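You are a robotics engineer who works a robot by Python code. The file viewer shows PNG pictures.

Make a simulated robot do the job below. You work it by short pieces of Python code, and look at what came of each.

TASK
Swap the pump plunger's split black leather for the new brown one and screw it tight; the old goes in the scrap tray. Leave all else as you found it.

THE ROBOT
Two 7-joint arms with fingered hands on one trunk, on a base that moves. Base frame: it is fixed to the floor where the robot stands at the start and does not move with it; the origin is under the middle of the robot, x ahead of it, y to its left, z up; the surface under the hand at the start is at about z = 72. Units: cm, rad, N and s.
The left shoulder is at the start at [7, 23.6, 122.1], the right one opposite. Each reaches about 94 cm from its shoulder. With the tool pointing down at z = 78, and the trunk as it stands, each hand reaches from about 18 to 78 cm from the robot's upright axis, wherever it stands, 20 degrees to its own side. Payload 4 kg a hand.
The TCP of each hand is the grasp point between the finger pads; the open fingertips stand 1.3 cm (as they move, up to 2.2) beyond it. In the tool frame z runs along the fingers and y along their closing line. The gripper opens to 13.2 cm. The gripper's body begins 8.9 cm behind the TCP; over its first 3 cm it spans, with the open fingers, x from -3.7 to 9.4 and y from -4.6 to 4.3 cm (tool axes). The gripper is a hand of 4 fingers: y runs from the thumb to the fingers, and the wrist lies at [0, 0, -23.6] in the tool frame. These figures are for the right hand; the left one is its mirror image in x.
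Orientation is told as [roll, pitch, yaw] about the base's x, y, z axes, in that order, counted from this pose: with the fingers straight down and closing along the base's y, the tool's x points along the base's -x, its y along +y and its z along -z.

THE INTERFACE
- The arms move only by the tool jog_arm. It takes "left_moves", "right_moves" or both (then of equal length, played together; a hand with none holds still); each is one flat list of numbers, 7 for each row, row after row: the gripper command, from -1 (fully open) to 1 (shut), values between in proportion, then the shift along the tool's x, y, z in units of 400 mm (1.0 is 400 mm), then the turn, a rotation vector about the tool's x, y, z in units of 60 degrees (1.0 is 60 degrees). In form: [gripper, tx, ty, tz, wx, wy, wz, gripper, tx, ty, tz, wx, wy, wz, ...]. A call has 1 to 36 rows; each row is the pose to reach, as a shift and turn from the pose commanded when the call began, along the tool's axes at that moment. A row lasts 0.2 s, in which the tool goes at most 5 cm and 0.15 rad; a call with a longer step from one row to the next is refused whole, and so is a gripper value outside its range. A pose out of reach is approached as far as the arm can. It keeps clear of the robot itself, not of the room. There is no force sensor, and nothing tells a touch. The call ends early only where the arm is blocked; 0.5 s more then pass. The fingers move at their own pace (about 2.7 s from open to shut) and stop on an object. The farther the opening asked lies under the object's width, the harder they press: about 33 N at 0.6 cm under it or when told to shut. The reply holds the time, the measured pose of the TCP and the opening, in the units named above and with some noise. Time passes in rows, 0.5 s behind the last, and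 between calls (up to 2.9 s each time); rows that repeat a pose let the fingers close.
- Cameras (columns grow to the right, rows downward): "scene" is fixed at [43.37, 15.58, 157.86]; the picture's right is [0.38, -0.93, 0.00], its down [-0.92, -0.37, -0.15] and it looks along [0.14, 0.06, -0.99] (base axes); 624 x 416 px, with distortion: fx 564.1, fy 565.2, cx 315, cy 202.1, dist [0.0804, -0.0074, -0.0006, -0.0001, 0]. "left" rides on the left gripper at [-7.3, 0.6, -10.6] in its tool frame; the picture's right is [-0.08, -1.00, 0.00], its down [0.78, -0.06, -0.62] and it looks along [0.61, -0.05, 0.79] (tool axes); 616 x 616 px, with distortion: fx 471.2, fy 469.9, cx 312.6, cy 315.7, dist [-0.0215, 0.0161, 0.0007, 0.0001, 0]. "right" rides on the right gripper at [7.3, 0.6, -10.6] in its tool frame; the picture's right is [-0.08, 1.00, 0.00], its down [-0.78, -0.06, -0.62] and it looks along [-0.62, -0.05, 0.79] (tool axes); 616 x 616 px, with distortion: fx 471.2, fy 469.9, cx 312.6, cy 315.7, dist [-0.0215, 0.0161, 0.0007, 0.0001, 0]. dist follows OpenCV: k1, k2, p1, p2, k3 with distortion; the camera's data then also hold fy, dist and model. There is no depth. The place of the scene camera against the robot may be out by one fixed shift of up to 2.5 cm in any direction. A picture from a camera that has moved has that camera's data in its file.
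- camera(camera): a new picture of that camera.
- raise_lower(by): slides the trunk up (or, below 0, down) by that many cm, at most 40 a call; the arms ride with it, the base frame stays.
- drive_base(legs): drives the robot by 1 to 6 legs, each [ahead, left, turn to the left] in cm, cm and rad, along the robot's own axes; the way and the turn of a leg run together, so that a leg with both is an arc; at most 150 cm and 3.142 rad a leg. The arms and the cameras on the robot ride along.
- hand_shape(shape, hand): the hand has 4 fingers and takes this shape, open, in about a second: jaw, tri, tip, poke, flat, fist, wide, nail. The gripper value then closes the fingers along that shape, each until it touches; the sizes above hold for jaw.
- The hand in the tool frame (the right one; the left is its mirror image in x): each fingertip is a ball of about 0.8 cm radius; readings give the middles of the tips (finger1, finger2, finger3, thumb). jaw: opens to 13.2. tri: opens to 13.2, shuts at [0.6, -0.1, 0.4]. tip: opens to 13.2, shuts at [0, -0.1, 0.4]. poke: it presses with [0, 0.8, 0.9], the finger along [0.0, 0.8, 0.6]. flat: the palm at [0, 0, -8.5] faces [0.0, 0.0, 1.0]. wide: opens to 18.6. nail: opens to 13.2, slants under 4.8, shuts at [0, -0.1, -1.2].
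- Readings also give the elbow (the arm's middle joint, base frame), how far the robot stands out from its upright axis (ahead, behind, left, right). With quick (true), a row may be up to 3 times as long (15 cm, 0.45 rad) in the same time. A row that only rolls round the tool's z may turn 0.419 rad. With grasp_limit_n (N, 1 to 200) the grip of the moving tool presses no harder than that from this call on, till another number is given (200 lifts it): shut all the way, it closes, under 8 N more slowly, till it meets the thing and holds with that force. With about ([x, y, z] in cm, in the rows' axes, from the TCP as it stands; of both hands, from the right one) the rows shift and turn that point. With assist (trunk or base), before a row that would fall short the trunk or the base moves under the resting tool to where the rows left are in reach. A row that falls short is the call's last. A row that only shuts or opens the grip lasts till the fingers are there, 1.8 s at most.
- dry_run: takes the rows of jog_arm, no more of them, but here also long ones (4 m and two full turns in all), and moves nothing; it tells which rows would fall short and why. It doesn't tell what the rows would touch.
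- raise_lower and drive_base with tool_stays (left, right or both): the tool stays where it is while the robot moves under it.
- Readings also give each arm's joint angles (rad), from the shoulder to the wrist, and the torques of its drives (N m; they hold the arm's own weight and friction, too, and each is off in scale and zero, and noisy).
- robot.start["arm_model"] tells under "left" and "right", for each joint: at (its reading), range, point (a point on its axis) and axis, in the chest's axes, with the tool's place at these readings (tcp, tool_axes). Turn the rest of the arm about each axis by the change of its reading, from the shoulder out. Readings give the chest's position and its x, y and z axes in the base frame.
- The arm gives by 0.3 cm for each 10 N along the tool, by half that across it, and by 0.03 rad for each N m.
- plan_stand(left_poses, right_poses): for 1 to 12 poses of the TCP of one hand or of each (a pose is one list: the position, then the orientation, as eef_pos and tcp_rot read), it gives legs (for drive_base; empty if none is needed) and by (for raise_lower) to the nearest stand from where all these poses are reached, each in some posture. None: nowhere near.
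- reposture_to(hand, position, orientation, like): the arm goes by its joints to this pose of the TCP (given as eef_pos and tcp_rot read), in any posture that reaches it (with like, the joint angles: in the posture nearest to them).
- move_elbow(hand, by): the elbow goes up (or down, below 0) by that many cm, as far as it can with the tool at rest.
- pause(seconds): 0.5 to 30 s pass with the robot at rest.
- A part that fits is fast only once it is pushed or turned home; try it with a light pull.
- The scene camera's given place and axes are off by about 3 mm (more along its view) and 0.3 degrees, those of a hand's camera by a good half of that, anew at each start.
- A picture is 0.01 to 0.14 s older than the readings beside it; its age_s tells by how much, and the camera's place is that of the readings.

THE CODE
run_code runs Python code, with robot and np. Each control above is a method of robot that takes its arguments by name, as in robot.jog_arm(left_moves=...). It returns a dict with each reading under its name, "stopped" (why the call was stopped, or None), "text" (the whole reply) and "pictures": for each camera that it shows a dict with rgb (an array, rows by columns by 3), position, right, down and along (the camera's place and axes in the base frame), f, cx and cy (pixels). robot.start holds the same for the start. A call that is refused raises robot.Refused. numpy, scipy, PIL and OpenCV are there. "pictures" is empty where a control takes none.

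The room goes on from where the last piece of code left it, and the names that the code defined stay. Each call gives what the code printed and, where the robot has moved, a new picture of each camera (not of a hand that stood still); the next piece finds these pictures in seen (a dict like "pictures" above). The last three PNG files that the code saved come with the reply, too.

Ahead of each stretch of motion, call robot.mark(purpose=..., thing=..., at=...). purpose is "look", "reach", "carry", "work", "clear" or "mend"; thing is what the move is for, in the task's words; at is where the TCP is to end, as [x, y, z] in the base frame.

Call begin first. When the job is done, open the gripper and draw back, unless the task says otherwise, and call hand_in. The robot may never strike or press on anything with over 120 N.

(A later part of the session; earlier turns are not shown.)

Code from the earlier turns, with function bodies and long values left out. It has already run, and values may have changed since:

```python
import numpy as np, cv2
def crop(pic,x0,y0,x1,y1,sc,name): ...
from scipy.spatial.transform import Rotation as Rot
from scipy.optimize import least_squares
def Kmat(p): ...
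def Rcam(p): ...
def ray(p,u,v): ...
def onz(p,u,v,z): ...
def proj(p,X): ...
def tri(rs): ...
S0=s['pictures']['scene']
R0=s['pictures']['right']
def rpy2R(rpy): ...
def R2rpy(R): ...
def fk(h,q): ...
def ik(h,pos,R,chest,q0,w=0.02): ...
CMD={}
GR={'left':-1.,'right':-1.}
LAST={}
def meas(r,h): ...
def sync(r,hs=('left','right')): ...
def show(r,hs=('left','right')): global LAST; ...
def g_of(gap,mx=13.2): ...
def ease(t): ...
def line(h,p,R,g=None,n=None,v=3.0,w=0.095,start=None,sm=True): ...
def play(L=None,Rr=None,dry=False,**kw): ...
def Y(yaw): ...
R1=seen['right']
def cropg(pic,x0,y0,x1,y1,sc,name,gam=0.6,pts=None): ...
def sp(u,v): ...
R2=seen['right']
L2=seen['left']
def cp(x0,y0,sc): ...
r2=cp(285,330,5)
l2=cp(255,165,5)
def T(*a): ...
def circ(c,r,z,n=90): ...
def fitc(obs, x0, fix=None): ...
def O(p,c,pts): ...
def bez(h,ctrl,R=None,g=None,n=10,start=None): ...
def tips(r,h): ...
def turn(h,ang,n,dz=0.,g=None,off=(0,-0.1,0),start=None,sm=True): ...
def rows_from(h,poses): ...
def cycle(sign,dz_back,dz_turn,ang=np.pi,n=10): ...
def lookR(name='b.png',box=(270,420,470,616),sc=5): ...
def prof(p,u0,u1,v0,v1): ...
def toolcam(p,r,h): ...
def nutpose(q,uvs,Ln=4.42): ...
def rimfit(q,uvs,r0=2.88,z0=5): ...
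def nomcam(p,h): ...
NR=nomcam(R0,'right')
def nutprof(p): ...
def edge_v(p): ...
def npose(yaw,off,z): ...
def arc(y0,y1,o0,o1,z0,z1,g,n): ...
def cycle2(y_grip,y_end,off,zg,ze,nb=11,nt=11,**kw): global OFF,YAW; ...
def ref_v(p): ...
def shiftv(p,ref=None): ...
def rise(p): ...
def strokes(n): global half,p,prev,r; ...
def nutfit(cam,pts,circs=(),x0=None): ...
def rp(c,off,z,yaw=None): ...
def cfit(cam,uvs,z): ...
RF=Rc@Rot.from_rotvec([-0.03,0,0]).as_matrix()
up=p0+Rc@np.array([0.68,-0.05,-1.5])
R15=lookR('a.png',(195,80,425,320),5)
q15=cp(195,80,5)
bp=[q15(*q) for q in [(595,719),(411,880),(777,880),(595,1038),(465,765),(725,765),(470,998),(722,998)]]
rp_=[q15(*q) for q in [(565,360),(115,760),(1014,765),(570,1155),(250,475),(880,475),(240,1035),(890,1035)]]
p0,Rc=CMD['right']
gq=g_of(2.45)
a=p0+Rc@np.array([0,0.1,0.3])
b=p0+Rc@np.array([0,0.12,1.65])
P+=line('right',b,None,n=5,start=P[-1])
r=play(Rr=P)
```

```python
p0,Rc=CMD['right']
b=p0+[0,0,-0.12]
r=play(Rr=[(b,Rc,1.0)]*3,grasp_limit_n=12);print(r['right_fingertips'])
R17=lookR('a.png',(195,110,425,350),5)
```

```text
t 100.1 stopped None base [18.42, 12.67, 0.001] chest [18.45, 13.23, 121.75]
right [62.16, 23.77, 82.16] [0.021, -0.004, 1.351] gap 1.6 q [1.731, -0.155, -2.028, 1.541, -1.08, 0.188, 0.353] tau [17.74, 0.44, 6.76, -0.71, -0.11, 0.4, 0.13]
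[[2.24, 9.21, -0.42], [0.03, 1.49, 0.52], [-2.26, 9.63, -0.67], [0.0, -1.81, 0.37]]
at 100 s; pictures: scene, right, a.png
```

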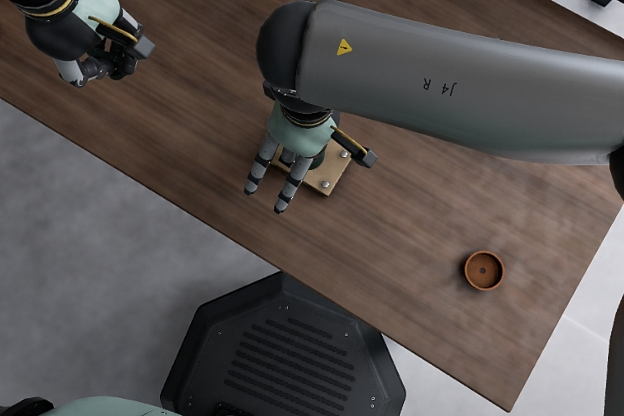

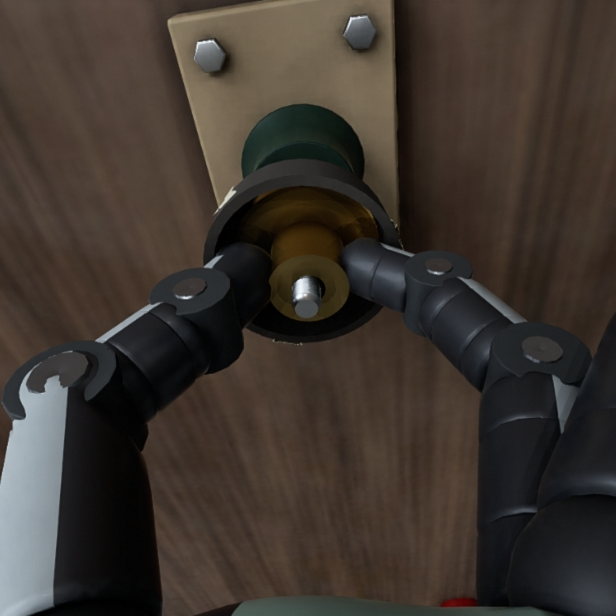

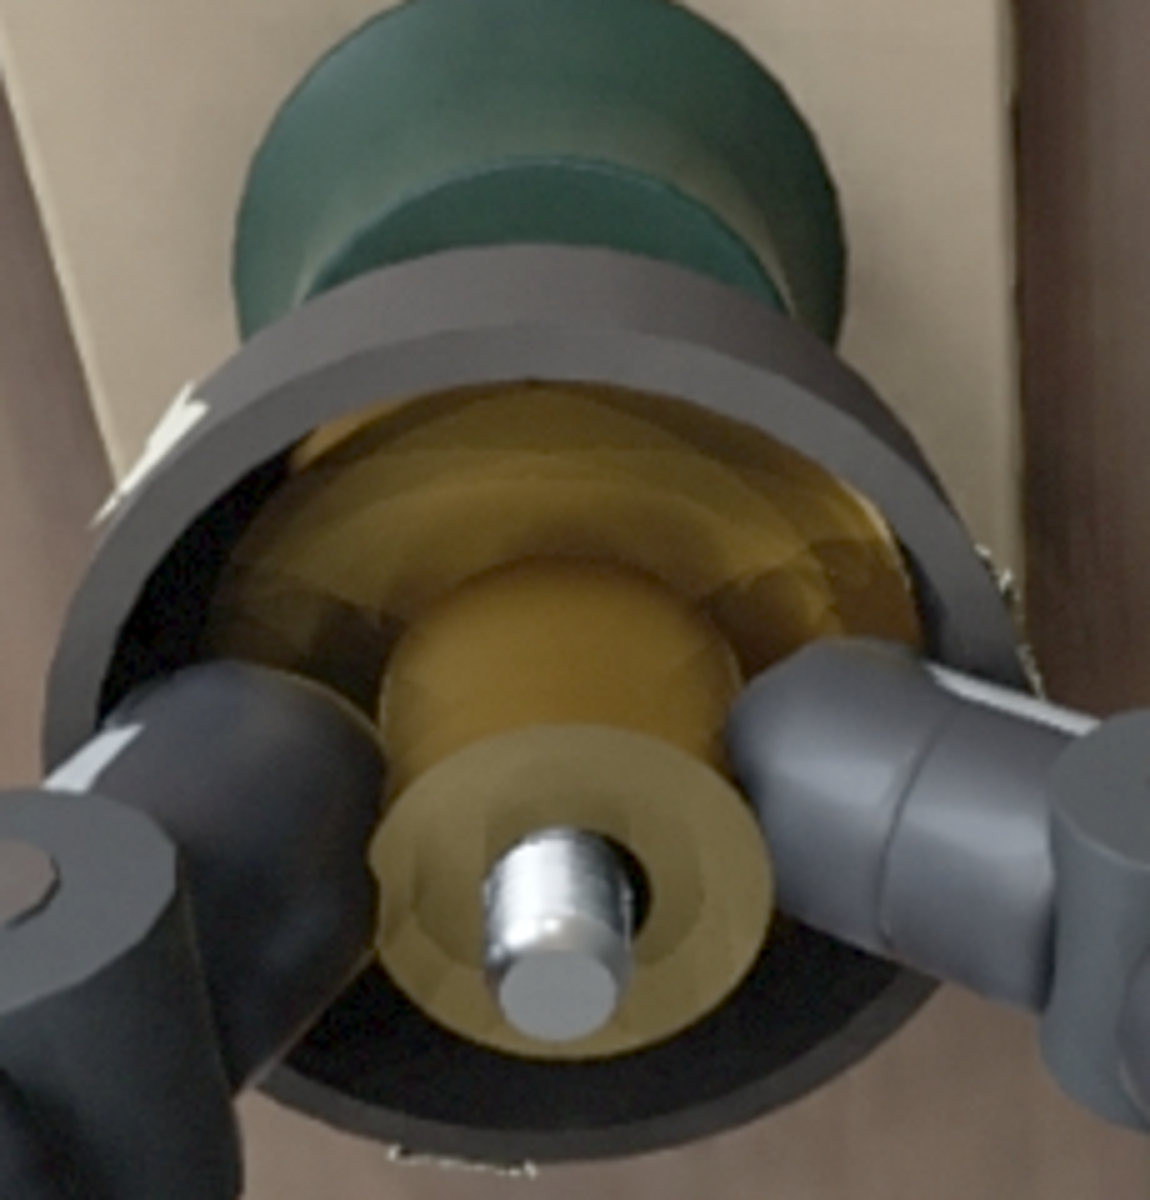

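```python
FOL_GRIP=(CMD['right'][0].copy(),CMD['right'][1].copy(),dict(LAST))
robot.mark(purpose='carry',thing='brass follower of the plunger',at=[60,9,74.5])
p0,Rc=CMD['right']
r=play(Rr=line('right',p0+[0.03,0,4.3],None,n=8));print(r['right_fingertips'])
R18=lookR('a.png',(195,80,425,350),4)
```

```text
t 102.0 stopped None base [18.41, 12.67, 0.001] chest [18.44, 13.24, 121.76]
right [62.24, 23.67, 86.47] [0.022, -0.004, 1.352] gap 1.54 q [1.803, -0.127, -1.962, 1.583, -1.133, 0.241, 0.367] tau [19.24, 2.41, 7.16, -1.56, -0.22, 0.21, 0.02]
[[2.33, 7.83, 0.43], [0.03, 1.49, 0.52], [-2.28, 7.8, 0.35], [0.05, -1.73, 0.3]]
at 102 s; pictures: scene, right, a.png
```

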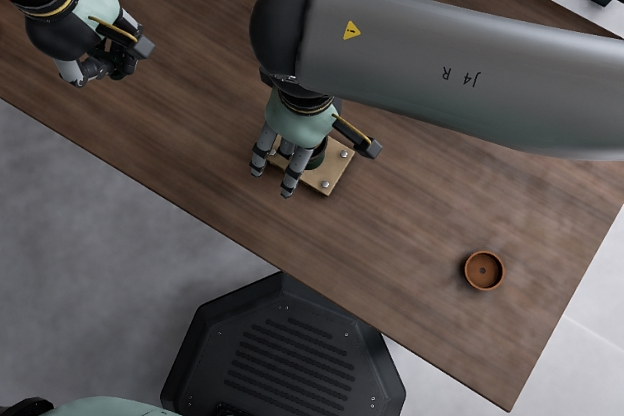

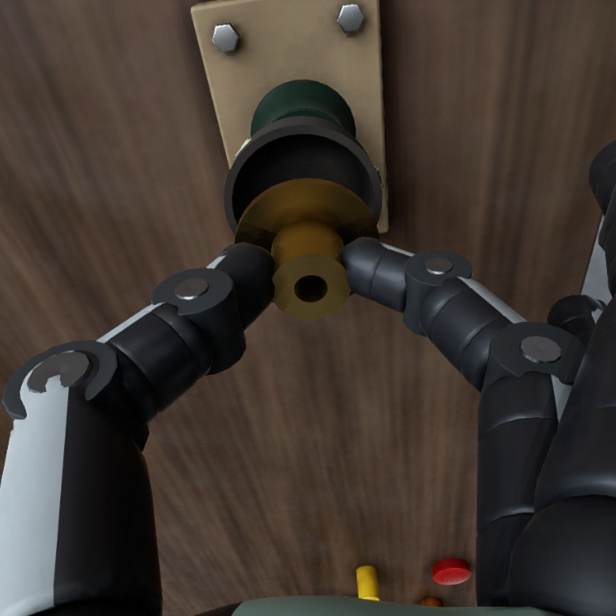

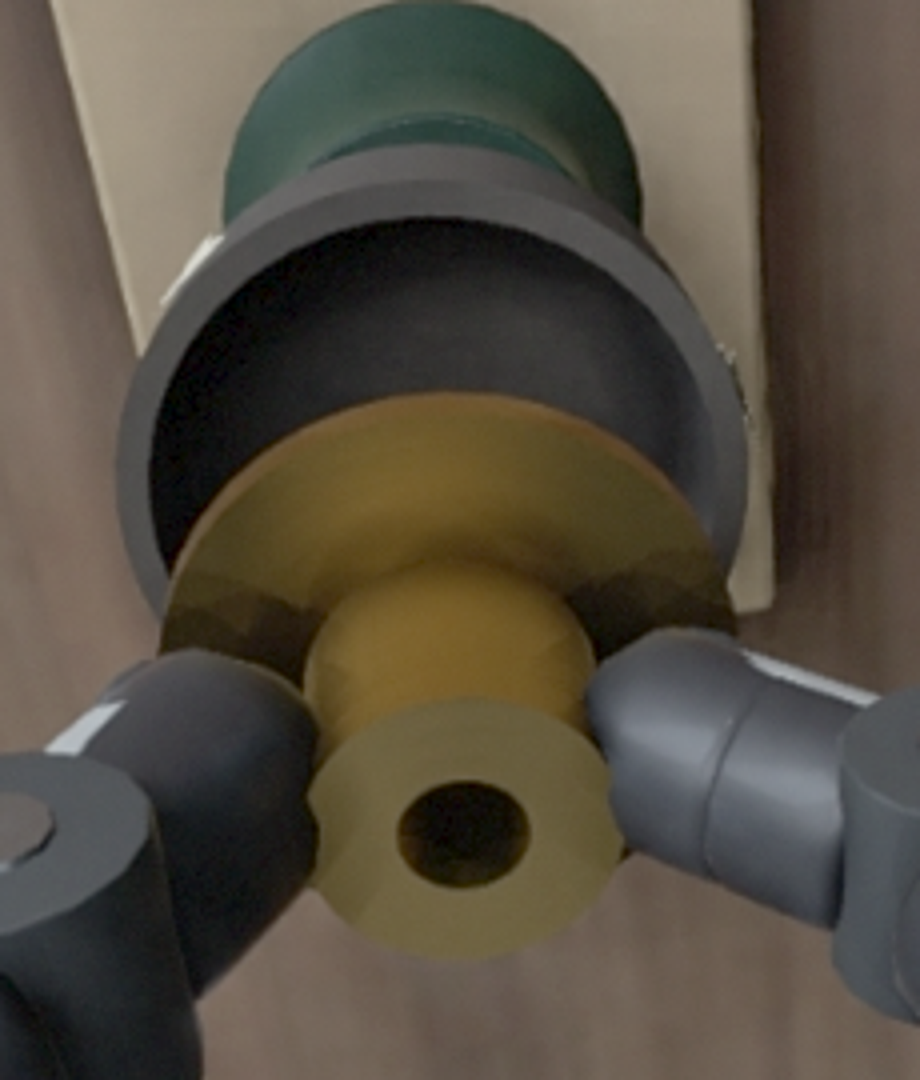

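```python
print(T((R2,r2(156,610)),(L2,l2(650,107))),T((R2,r2(590,572)),(L2,l2(66,62))))
cropg(R17,160,0,260,70,8,'a.png')
q18=cp(195,80,4)
top=[q18(*q) for q in [(465,697),(465,960),(350,738),(580,738),(350,922),(580,920)]]
hole=[q18(*q) for q in [(464,780),(464,888),(397,834),(530,834)]]
dtop=[q18(*q) for q in [(450,414),(300,447),(600,447),(200,535),(700,545),(162,640),(737,630)]]
dbot=[q18(*q) for q in [(450,391),(300,425),(600,425)]]
print(cfit(NR,top,0.0),cfit(NR,hole,0.0),cfit(NR,dtop,2.1))
for z in (2.1,2.3,2.4,2.5): print(z,[np.linalg.norm(onz(NR,*uv,z)[:2]-cfit(NR,dtop,2.1)[:2]).round(2) for uv in dbot])
```

```text
(array([67.22, 29.  , 73.12]), array([0.05, 0.05])) (array([59.4 , 30.33, 73.12]), array([0.06, 0.06]))
[-0.01 -0.03  1.09  0.01] [-0.   -0.03  0.45  0.  ] [-0.06 -0.15  2.23  0.02]
2.1 [np.float64(2.38), np.float64(2.37), np.float64(2.39)]
2.3 [np.float64(2.3), np.float64(2.31), np.float64(2.32)]
2.4 [np.float64(2.26), np.float64(2.28), np.float64(2.29)]
2.5 [np.float64(2.22), np.float64(2.24), np.float64(2.25)]
at 102 s; pictures: a.png
```

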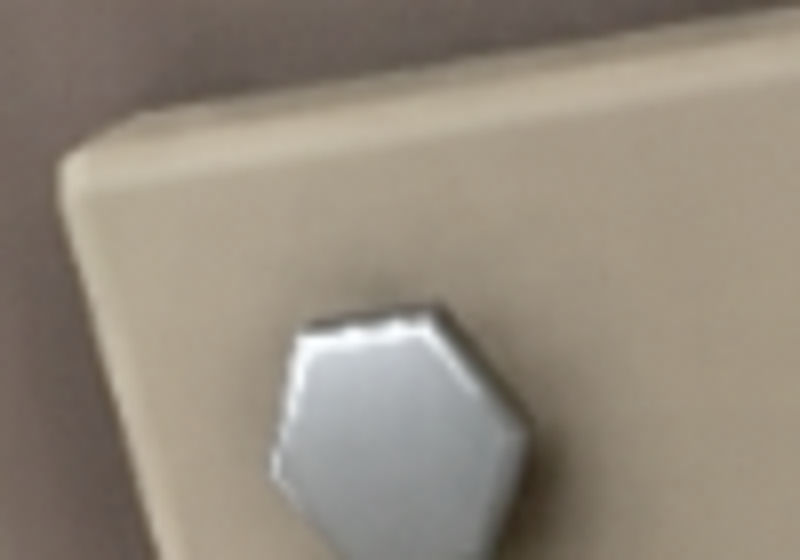

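```python
p0,Rc=CMD['right'];FP=np.array([61,11.])
P=bez('right',[[61.5,17,88],[61,11,88],[61,11,83],[61,11,75.0]],n=12)
P+=line('right',[61,11,74.15],None,n=4,start=P[-1])
r=play(Rr=P);print(r['right_fingertips'])
R19=lookR('a.png',(195,80,425,350),4)
```

```text
t 105.5 stopped None base [18.42, 12.67, 0.001] chest [18.59, 13.19, 122.33]
right [61.26, 10.99, 74.26] [0.027, 0.002, 1.351] gap 1.53 q [1.606, 0.131, -2.176, 1.738, -0.965, -0.035, 0.229] tau [19.52, 0.07, 6.85, 0.97, -0.02, 0.3, 0.16]
[[2.33, 7.83, 0.43], [0.03, 1.49, 0.52], [-2.28, 7.8, 0.35], [0.05, -1.73, 0.3]]
at 105 s; pictures: scene, right, a.png
```

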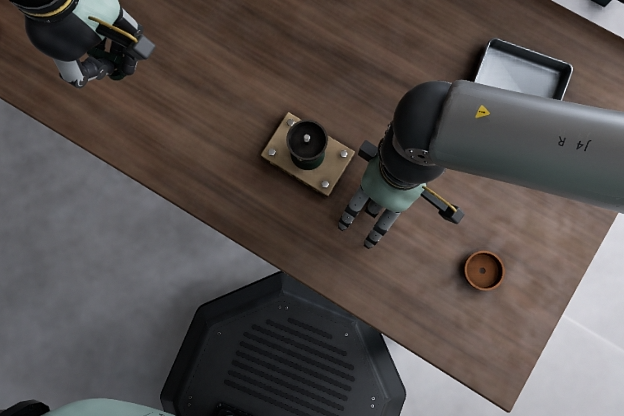

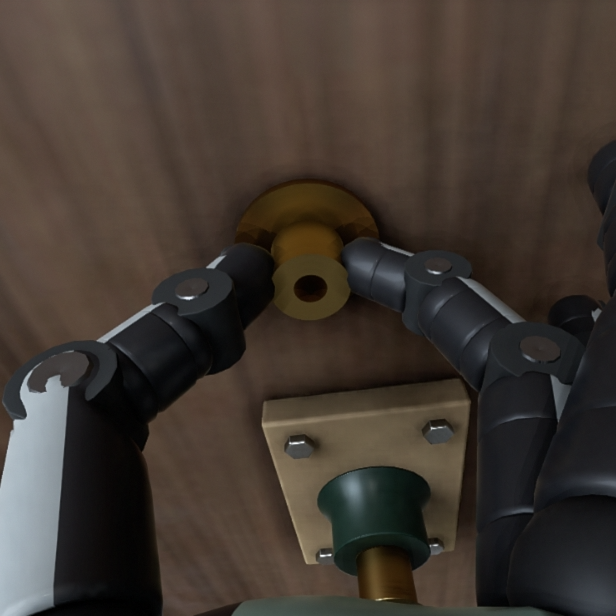

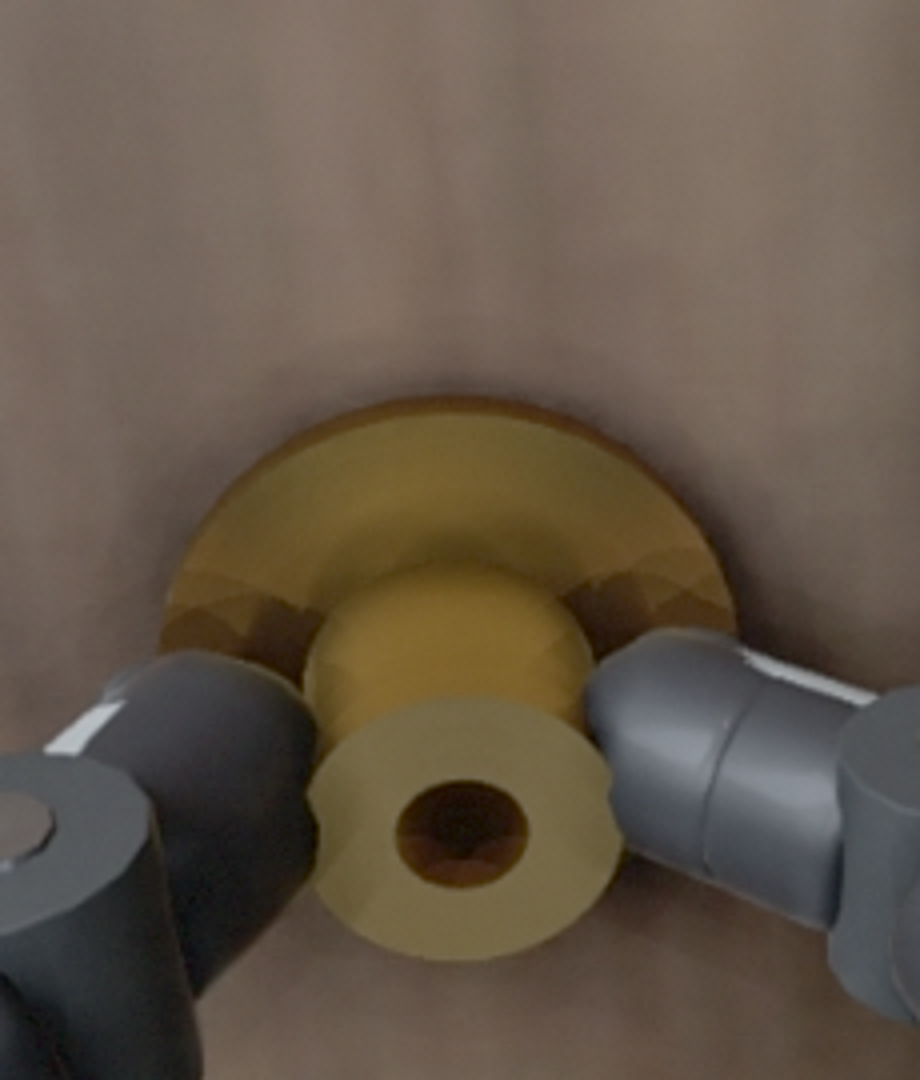

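```python
print(T((R19,(264,402)),(R2,r2(57,93))),T((R19,(461,378)),(R2,r2(557,36))),T((R19,(299.5,449)),(R2,r2(145,208))),T((R19,(299.5,449)),(R17,(210,55))))
print(T((R19,(264,402)),(R17,(176.5,13.8))),T((R19,(438,433.5)),(R17,(360,33))))
print(R19['position'],meas(LAST,'right')[0]+meas(LAST,'right')[1]@NR['position'])
cropg(R19,250,365,480,470,5,'a.png')
```

```text
(array([65.16, 17.11, 72.29]), array([0.05, 0.05])) (array([57.55, 17.79, 72.78]), array([0.03, 0.03])) (array([64.08, 18.27, 74.  ]), array([0.07, 0.07])) (array([64.09, 18.55, 73.81]), array([0.01, 0.01]))
(array([65.04, 17.08, 72.35]), array([0.06, 0.06])) (array([58.81, 19.48, 73.72]), array([0.03, 0.03]))
[59.45  4.03 85.01] [59.37  3.95 84.89]
at 105 s; pictures: a.png
```

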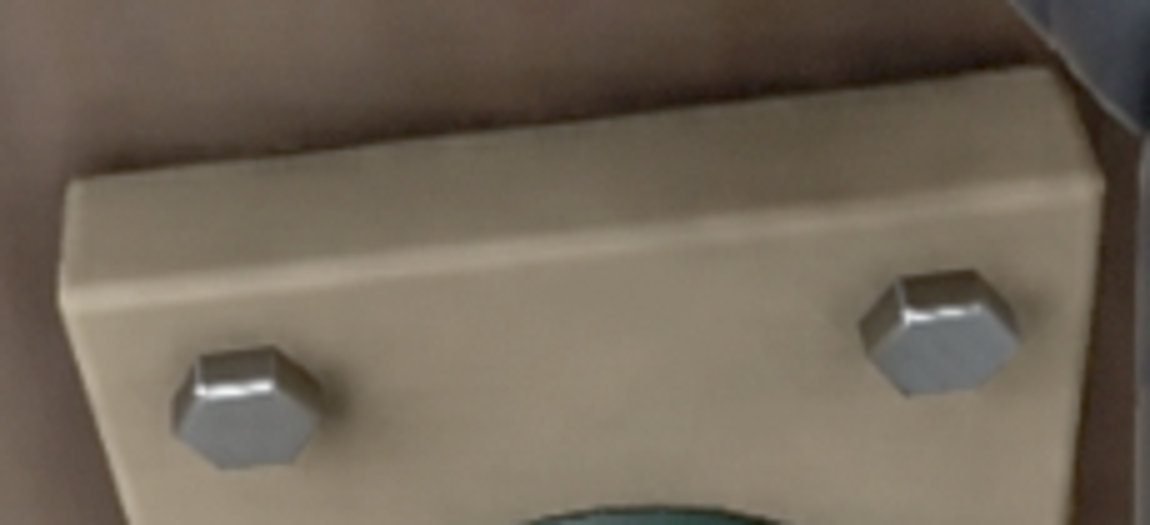

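```python
FOL_SET=(CMD['right'][0].copy(),CMD['right'][1].copy())
robot.mark(purpose='reach',thing='split black leather',at=[62.1,23.8,80.8])
p0,Rc=CMD['right']
P=[(p0,Rc,g_of(3.4))]
P+=bez('right',[[61,11,82],[61.3,13,87],[62.02,23.76,88],[62.02,23.76,83.2]],g=g_of(7.2),n=13,start=P[-1])
r=play(Rr=P);print(r['right_fingertips'])
R20=lookR('a.png',(175,80,455,350),4)
```

```text
t 109.7 stopped None base [18.42, 12.67, 0.001] chest [18.61, 13.26, 121.82]
right [62.11, 23.65, 83.43] [0.027, 0.002, 1.351] gap 7.16 q [1.737, -0.147, -1.995, 1.536, -1.117, 0.202, 0.34] tau [18.85, 0.82, 6.79, -1.78, -0.08, 0.1, 0.09]
[[2.32, 10.02, -0.93], [-0.05, 4.29, 0.62], [-2.29, 10.22, -1.16], [-0.01, -4.45, 0.44]]
at 110 s; pictures: scene, right, a.png
```

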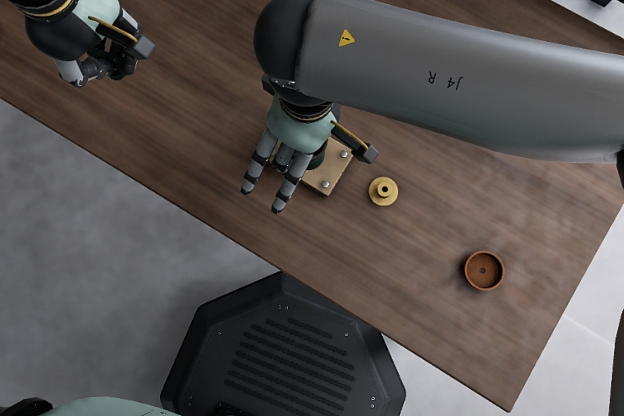

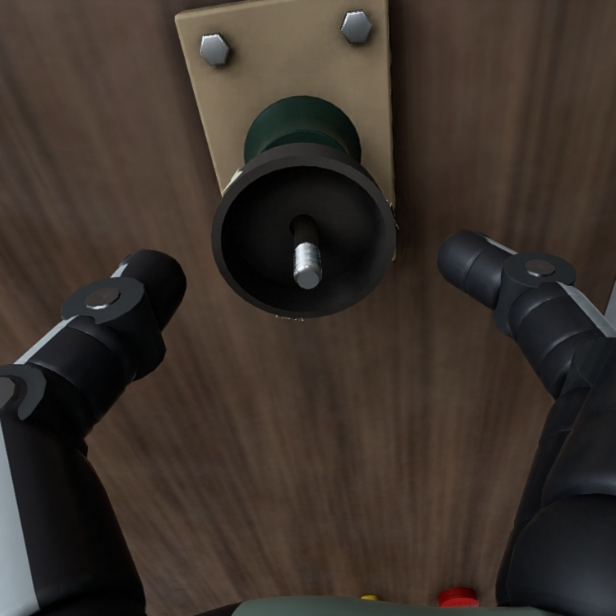

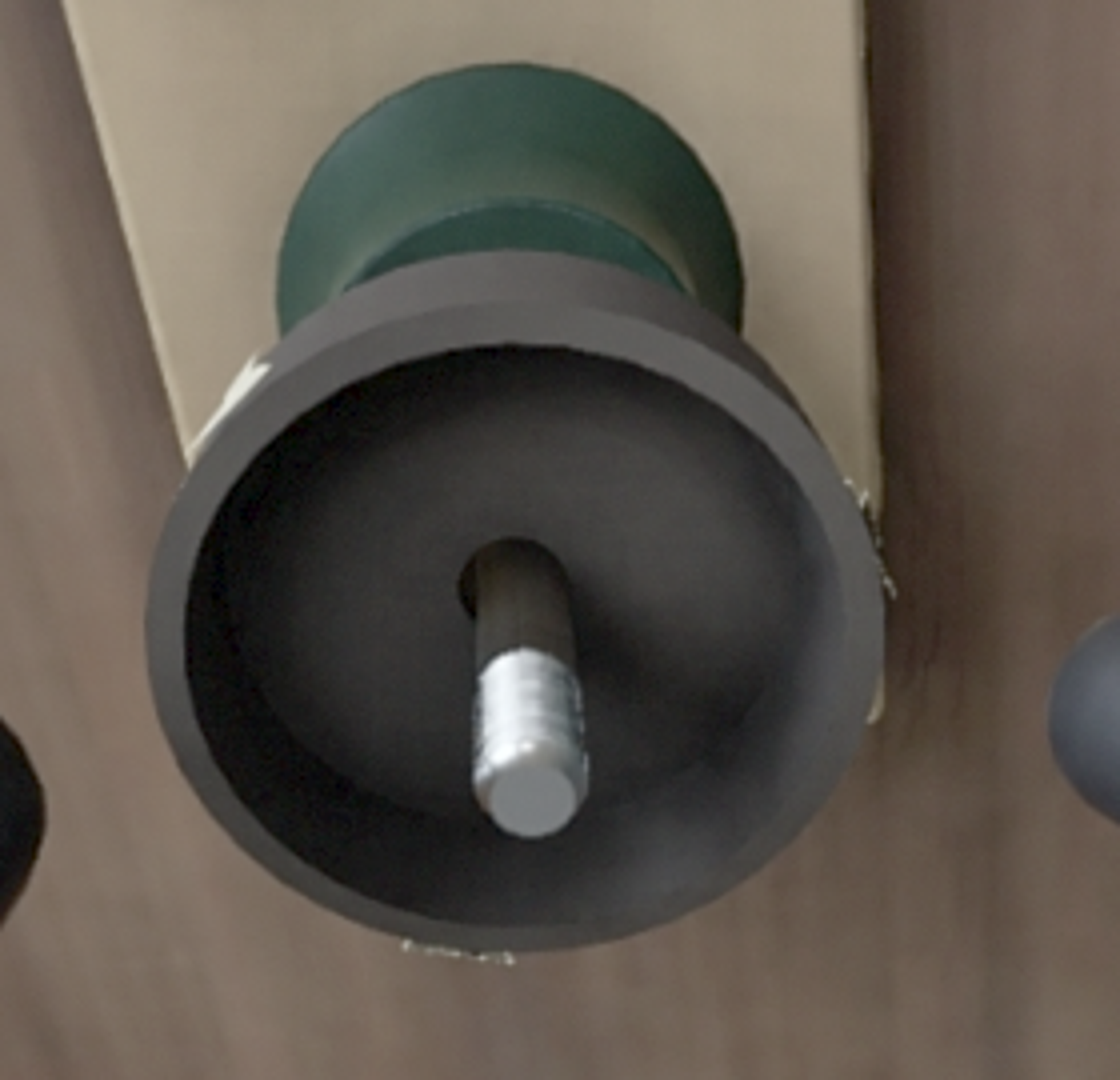

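```python
q20=cp(175,80,4)
rp_=[q20(*q) for q in [(515,303),(145,630),(884,630),(520,952),(255,395),(775,398),(250,858),(785,855)]]
for z in (2.1,2.3,2.5): print(z,cfit(NR,rp_,z),'stud tip',onz(NR,*q20(532,800),z-1.95),'hole',onz(NR,*q20(513,585),z+1.3))
def rimfit2(cam,uvs,r0=2.87,z0=2):
    def f(x): return [np.linalg.norm(onz(cam,*uv,x[2])[:2]-x[:2])-r0 for uv in uvs]
    r=least_squares(f,[0,0,z0]);return r.x
x=rimfit2(NR,rp_);p0,Rc=CMD['right'];print(x,p0+Rc@x)
st=onz(NR,*q20(532,800),x[2]-1.95);STUD_C=p0+Rc@st;print('stud tip in CMD terms',STUD_C)
STUD_VIEW=(R20,p0.copy(),Rc.copy(),dict(LAST))
```

```text
2.1 [ 0.13 -0.25  2.82  0.03] stud tip [ 0.19 -0.09  0.15] hole [ 0.17 -0.28  3.4 ]
2.3 [ 0.02 -0.26  2.86  0.03] stud tip [ 0.06 -0.11  0.35] hole [ 0.07 -0.29  3.6 ]
2.5 [-0.09 -0.28  2.91  0.03] stud tip [-0.07 -0.12  0.55] hole [-0.04 -0.31  3.8 ]
[ 0.   -0.26  2.33] [62.21 23.71 80.87]
stud tip in CMD terms [62.11 23.7  82.82]
at 110 s; pictures: none, as the robot has not moved
```

```python
p0,Rc=CMD['right'];b=p0+Rc@np.array([0,-0.17,2.5])
P=line('right',b,None,g=g_of(6.5),n=5)
P+=[(b,Rc,1.0)]*3
r=play(Rr=P,grasp_limit_n=9);print(r['right_fingertips'],b)
OLD_GRIP=(b.copy(),dict(r))
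R21=lookR('a.png',(155,110,475,410),3)
robot.mark(purpose='carry',thing='split black leather',at=[83,-1.7,73.7])
r=play(Rr=line('right',b+[-0.05,0,4.6],None,n=8));print(r['right_fingertips'])
R22=lookR('b.png',(155,80,475,410),3)
```

```text
t 112.8 stopped None base [18.42, 12.67, 0.001] chest [18.65, 13.31, 122.28]
right [62.21, 23.69, 80.89] [0.027, 0.002, 1.351] gap 4.98 q [1.691, -0.164, -2.044, 1.503, -1.075, 0.175, 0.326] tau [19.26, 0.95, 7.15, -1.49, -0.17, 0.19, 0.12]
[[2.37, 8.47, 0.01], [0.05, 3.24, 0.5], [-2.27, 8.83, -0.08], [-0.03, -3.51, 0.31]] [62.11 23.74 80.7 ]
t 114.7 stopped None base [18.42, 12.67, 0.001] chest [18.65, 13.31, 122.28]
right [62.28, 23.7, 85.43] [0.027, 0.002, 1.351] gap 4.98 q [1.768, -0.134, -1.972, 1.559, -1.133, 0.223, 0.349] tau [18.79, 2.09, 6.99, -1.53, -0.26, 0.22, 0.12]
[[2.28, 7.76, 0.42], [0.03, 3.29, 0.52], [-2.32, 7.79, 0.39], [-0.03, -3.51, 0.31]]
at 115 s; pictures: scene, right, a.png, b.png
```

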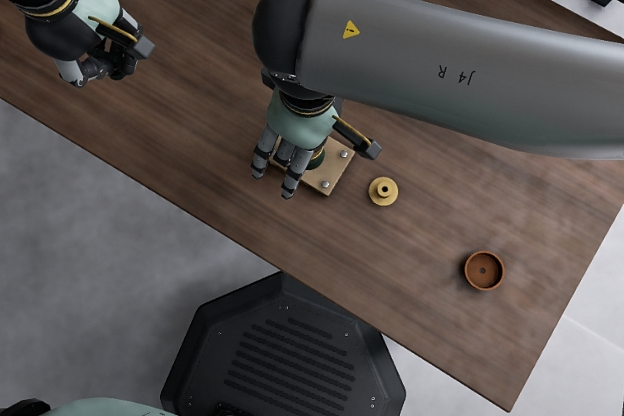

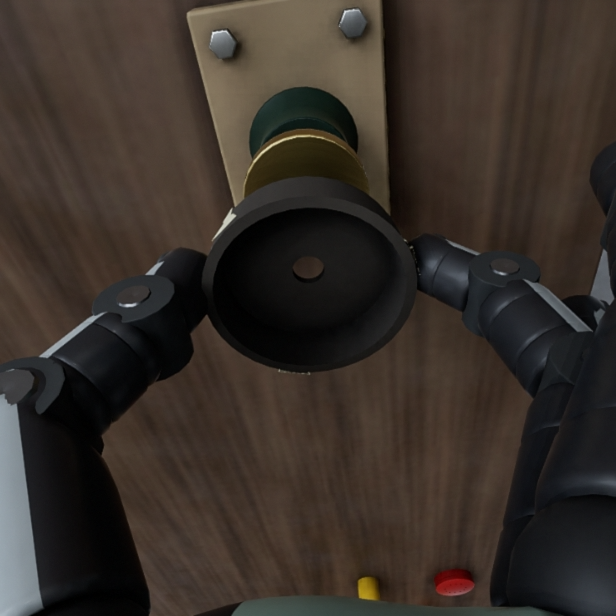

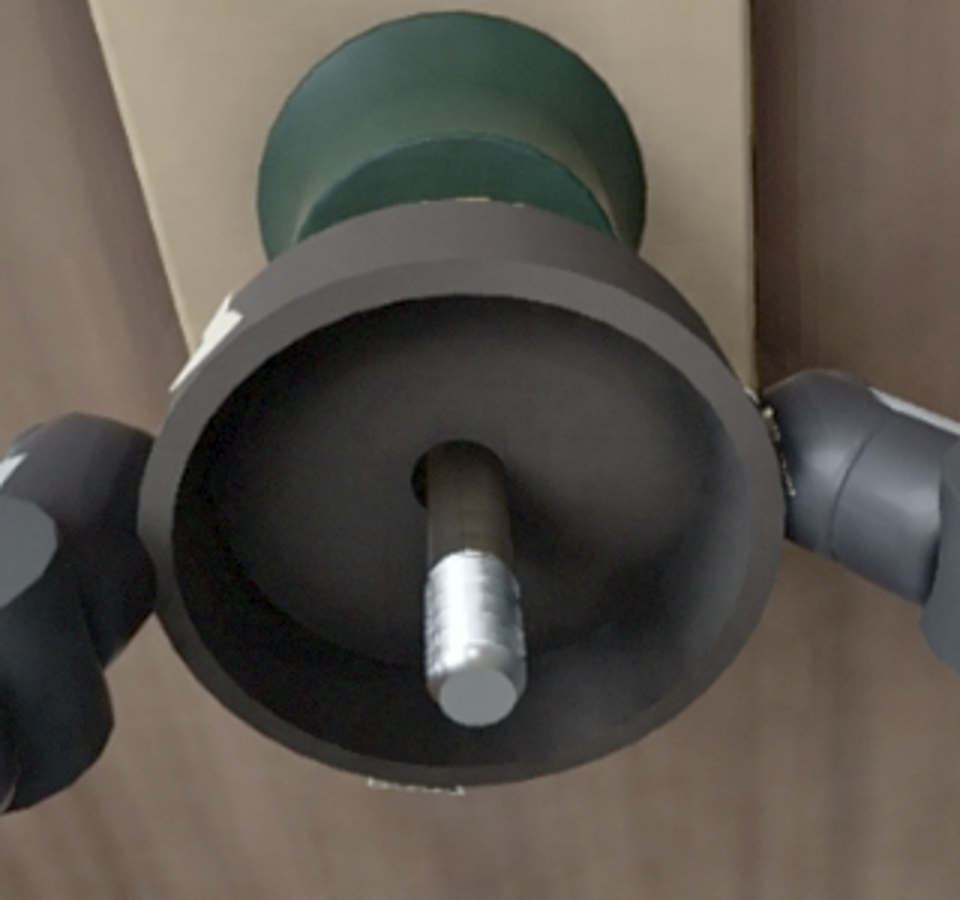

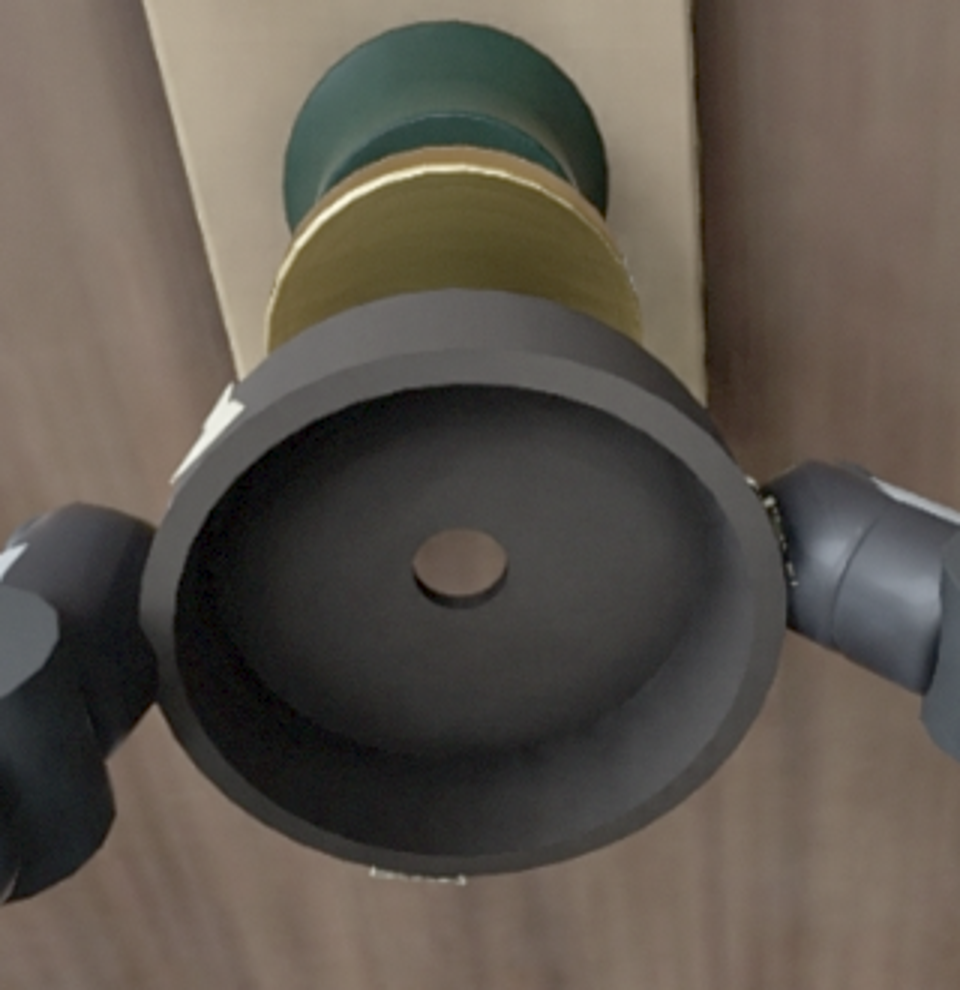

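```python
def onx(cam,u,v,x):
    o,d=ray(cam,u,v);return o+d*(x-o[0])/d[0]
print('finger joints',onx(NR,505,266,0.9),onx(NR,133,295,1.0),onx(NR,12,385,1.1))
cropg(R1,130,285,300,405,6,'a.png');cropg(R0,285,405,415,495,8,'b.png')
st=cp(455,25,7)
for nm,a in dict(fl=((S0,st(272,88)),(R0,(401,478)),(R1,(283,388))),fr=((S0,st(833,282)),(R0,(300,484)),(R1,(165,395))),nr=((S0,st(685,700)),(R0,(292,435)),(R1,(138,323))),nl=((S0,st(102,492)),(R0,(404,429)),(R1,(274,315)))).items():
    print(nm,T(*a),T(*a[1:]))
```

```text
finger joints [ 0.9   4.78 -0.89] [ 1.   -4.29 -1.25] [ 1.1  -5.76 -4.25]
fl (array([88.93,  4.67, 74.51]), array([0.22, 0.34, 0.13])) (array([88.4 ,  4.76, 74.85]), array([0.21, 0.21]))
fr (array([89.17, -8.33, 74.49]), array([0.16, 0.09, 0.2 ])) (array([88.81, -8.31, 74.75]), array([0.12, 0.12]))
nr (array([79.31, -8.45, 74.15]), array([0.12, 0.15, 0.18])) (array([78.87, -8.32, 74.51]), array([0.11, 0.11]))
nl (array([79.17,  4.82, 74.2 ]), array([0.15, 0.19, 0.04])) (array([79.02,  4.89, 74.3 ]), array([0.11, 0.11]))
at 115 s; pictures: a.png, b.png
```

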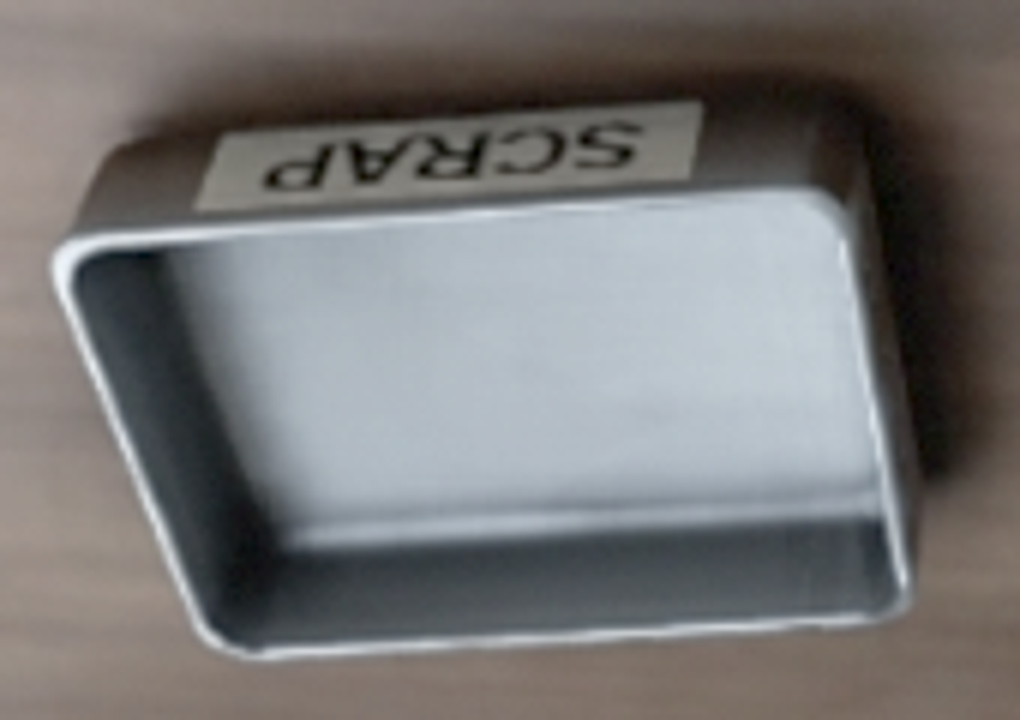

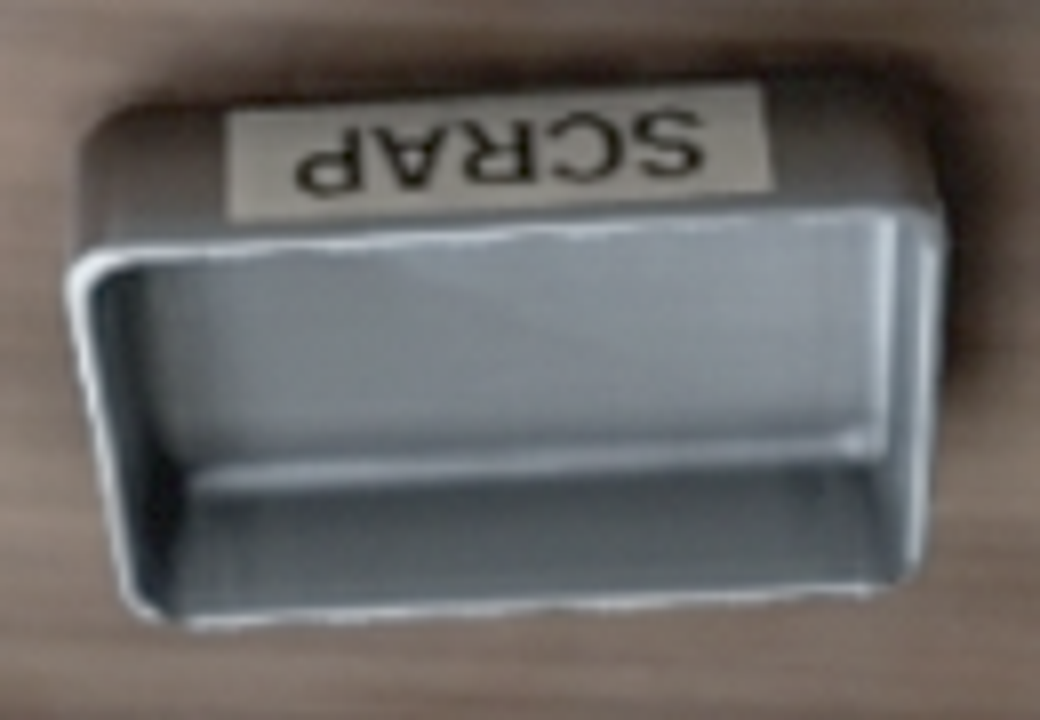

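```python
p0,Rc=CMD['right']
RT=Y(0.0)@Rot.from_rotvec([-0.03,0,0]).as_matrix()
P=bez('right',[[66,19,88],[83.2,-1.8,86],[83.2,-1.8,78.0]],RT,n=16)
play(Rr=P+line('right',[83.2,-1.8,73.6],None,n=4,start=P[-1]),dry=True)
r=play(Rr=P);print(r['right_fingertips'])
```

```text
every row is in reach
right fingertips at the last pose, as now bent (base frame): [[81.1, 6.1, 73.6], [83.4, 1.6, 73.3], [85.7, 6.2, 73.7], [83.5, -5.2, 73.3]]
t 118.4 stopped None base [18.42, 12.67, 0.001] chest [18.72, 13.09, 122.39]
right [83.5, -1.82, 78.12] [0.037, -0.007, 0.003] gap 4.97 q [1.545, 0.246, -2.035, 0.993, -1.119, 0.246, 0.806] tau [25.39, 0.09, 5.91, -1.78, -0.04, 0.16, 0.19]
[[2.28, 7.76, 0.42], [0.03, 3.29, 0.52], [-2.32, 7.79, 0.39], [-0.03, -3.51, 0.31]]
at 118 s; pictures: scene, right
```

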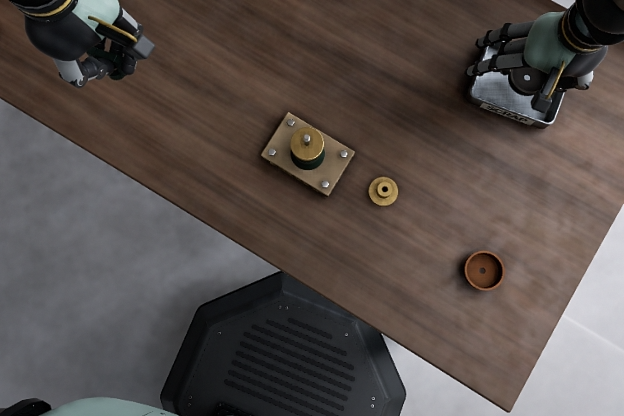

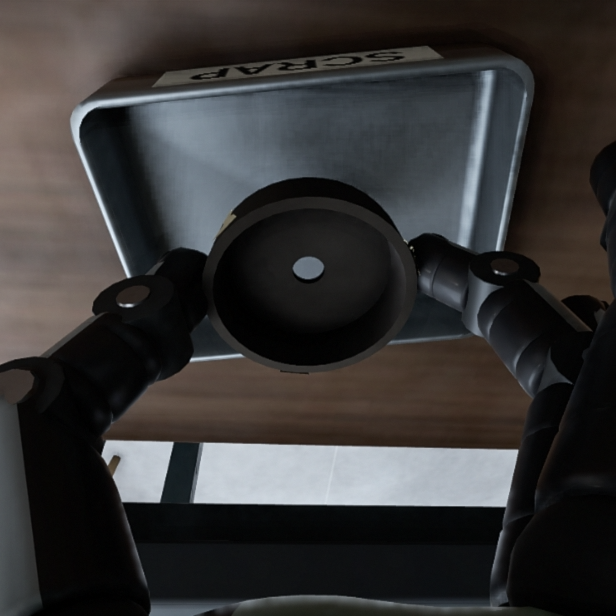

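```python
R23=seen['right'];t,Rm=meas(LAST,'right')
for z in (74.5,75.0):
    print(z,[(onz(R23,*uv,z)-t).round(2) for uv in [(71,125),(124,272),(534,85),(505,248),(200,88),(400,68),(215,361),(430,342)]])
print(T((R23,(75,107)),(R1,(130+58/6-.5,285+243/6-.5))),T((R23,(528,63)),(R1,(130+840/6-.5,285+198/6-.5))))
print(tips(LAST,'right')-t)
```

```text
74.5 [array([-3.87, -6.47, -3.62]), array([ 1.23, -6.57, -3.62]), array([-3.84,  6.9 , -3.62]), array([ 1.54,  7.02, -3.62]), array([-4.53, -2.55, -3.62]), array([-4.58,  3.04, -3.62]), array([ 5.9 , -4.24, -3.62]), array([ 5.79,  4.69, -3.62])]
75.0 [array([-3.99, -6.24, -3.12]), array([ 0.93, -6.33, -3.12]), array([-3.97,  6.67, -3.12]), array([ 1.23,  6.79, -3.12]), array([-4.63, -2.45, -3.12]), array([-4.68,  2.94, -3.12]), array([ 5.43, -4.09, -3.12]), array([ 5.33,  4.54, -3.12])]
(array([79.13, -8.14, 74.6 ]), array([0.18, 0.18])) (array([78.9 ,  4.5 , 75.02]), array([0.07, 0.07]))
[[-2.3   7.76 -0.15]
 [-0.04  3.31 -0.4 ]
 [ 2.3   7.81 -0.09]
 [ 0.04 -3.5  -0.44]]
at 118 s; pictures: none, as the robot has not moved
```

```python
p0,Rc=CMD['right'];b=p0+[0,0.33,-4.35]
P=bez('right',[p0+[0,0.33,-1],b],n=7)
P+=[(b,Rc,g_of(6.3))]*2
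r=play(Rr=P);print(r['right_fingertips'])
R24=lookR('a.png',(0,60,616,460),2)
```

```text
t 121.7 stopped None base [18.42, 12.67, 0.001] chest [18.69, 13.1, 122.39]
right [83.44, -1.58, 73.73] [0.029, -0.007, 0.003] gap 5.62 q [1.461, 0.187, -2.063, 0.869, -1.07, 0.251, 0.771] tau [22.77, -0.94, 4.82, -1.86, 0.14, 0.38, 0.07]
[[2.25, 10.1, -1.12], [0.04, 3.15, 0.47], [-2.29, 9.87, -0.98], [0.02, -4.15, 0.29]]
at 122 s; pictures: scene, right, a.png
```

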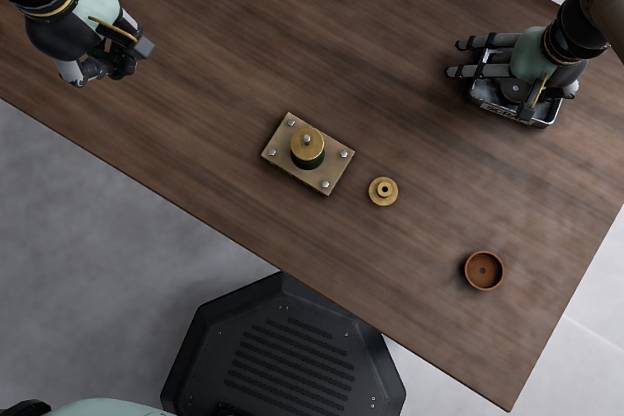

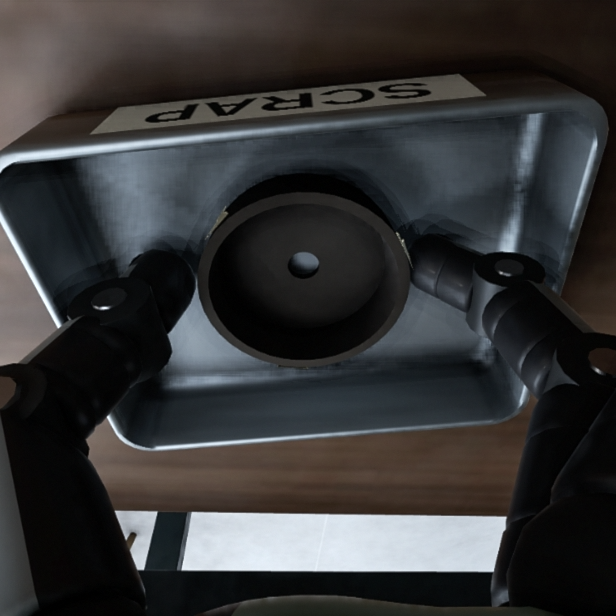

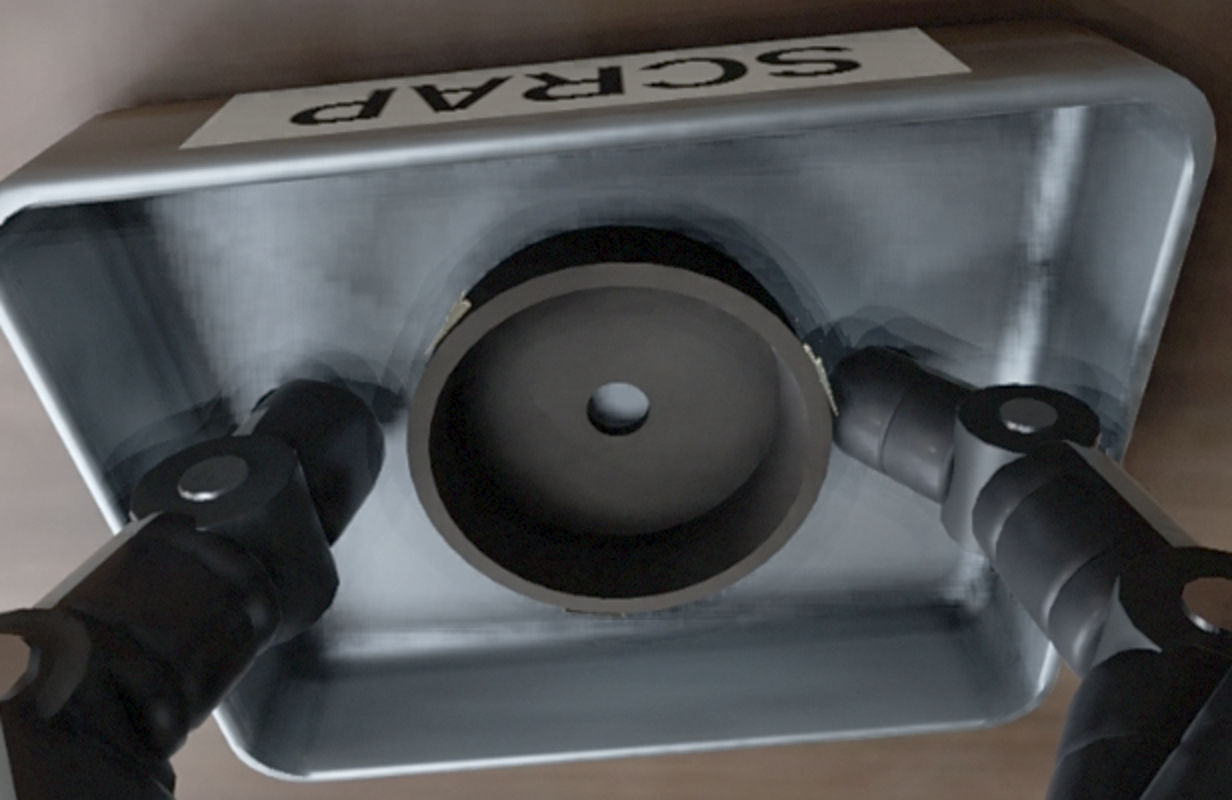

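```python
robot.mark(purpose='reach',thing='new brown leather',at=[55.5,-6.6,73.5])
p0,Rc=CMD['right'];RF=FOL_SET[1]
P=line('right',p0+[0,-0.1,3.5],None,n=4,sm=False)
P+=bez('right',[p0+[0,-0.1,10],[55.3,-6.6,86],[55.3,-6.6,76.2]],RF,g=g_of(7.3),n=16,start=P[-1])
play(Rr=P,dry=True)
r=play(Rr=P);print(r['right_fingertips'],r['left_fingertips'])
R25=lookR('a.png',(175,80,455,350),4)
```

```text
every row is in reach
right fingertips at the last pose, as now bent (base frame): [[45.5, -6.8, 77.3], [52.6, -6.0, 75.9], [46.5, -2.3, 77.2], [59.4, -7.5, 75.8]]
t 126.3 stopped None base [18.42, 12.67, 0.001] chest [18.61, 13.12, 121.94]
right [55.65, -6.72, 76.16] [0.028, 0.002, 1.35] gap 7.23 q [1.646, 0.702, -2.211, 2.15, -1.03, -0.236, 0.009] tau [15.86, -0.41, 5.69, 2.03, -0.13, 0.06, 0.11]
[[2.36, 10.34, -1.2], [-0.04, 4.36, 0.53], [-2.3, 10.37, -1.15], [0.01, -4.67, 0.3]] [[-2.26, 0.19, 0.31], [-0.04, 1.14, 0.47], [2.36, 0.7, 0.42], [-0.04, -1.0, 0.31]]
at 126 s; pictures: scene, right, a.png
```

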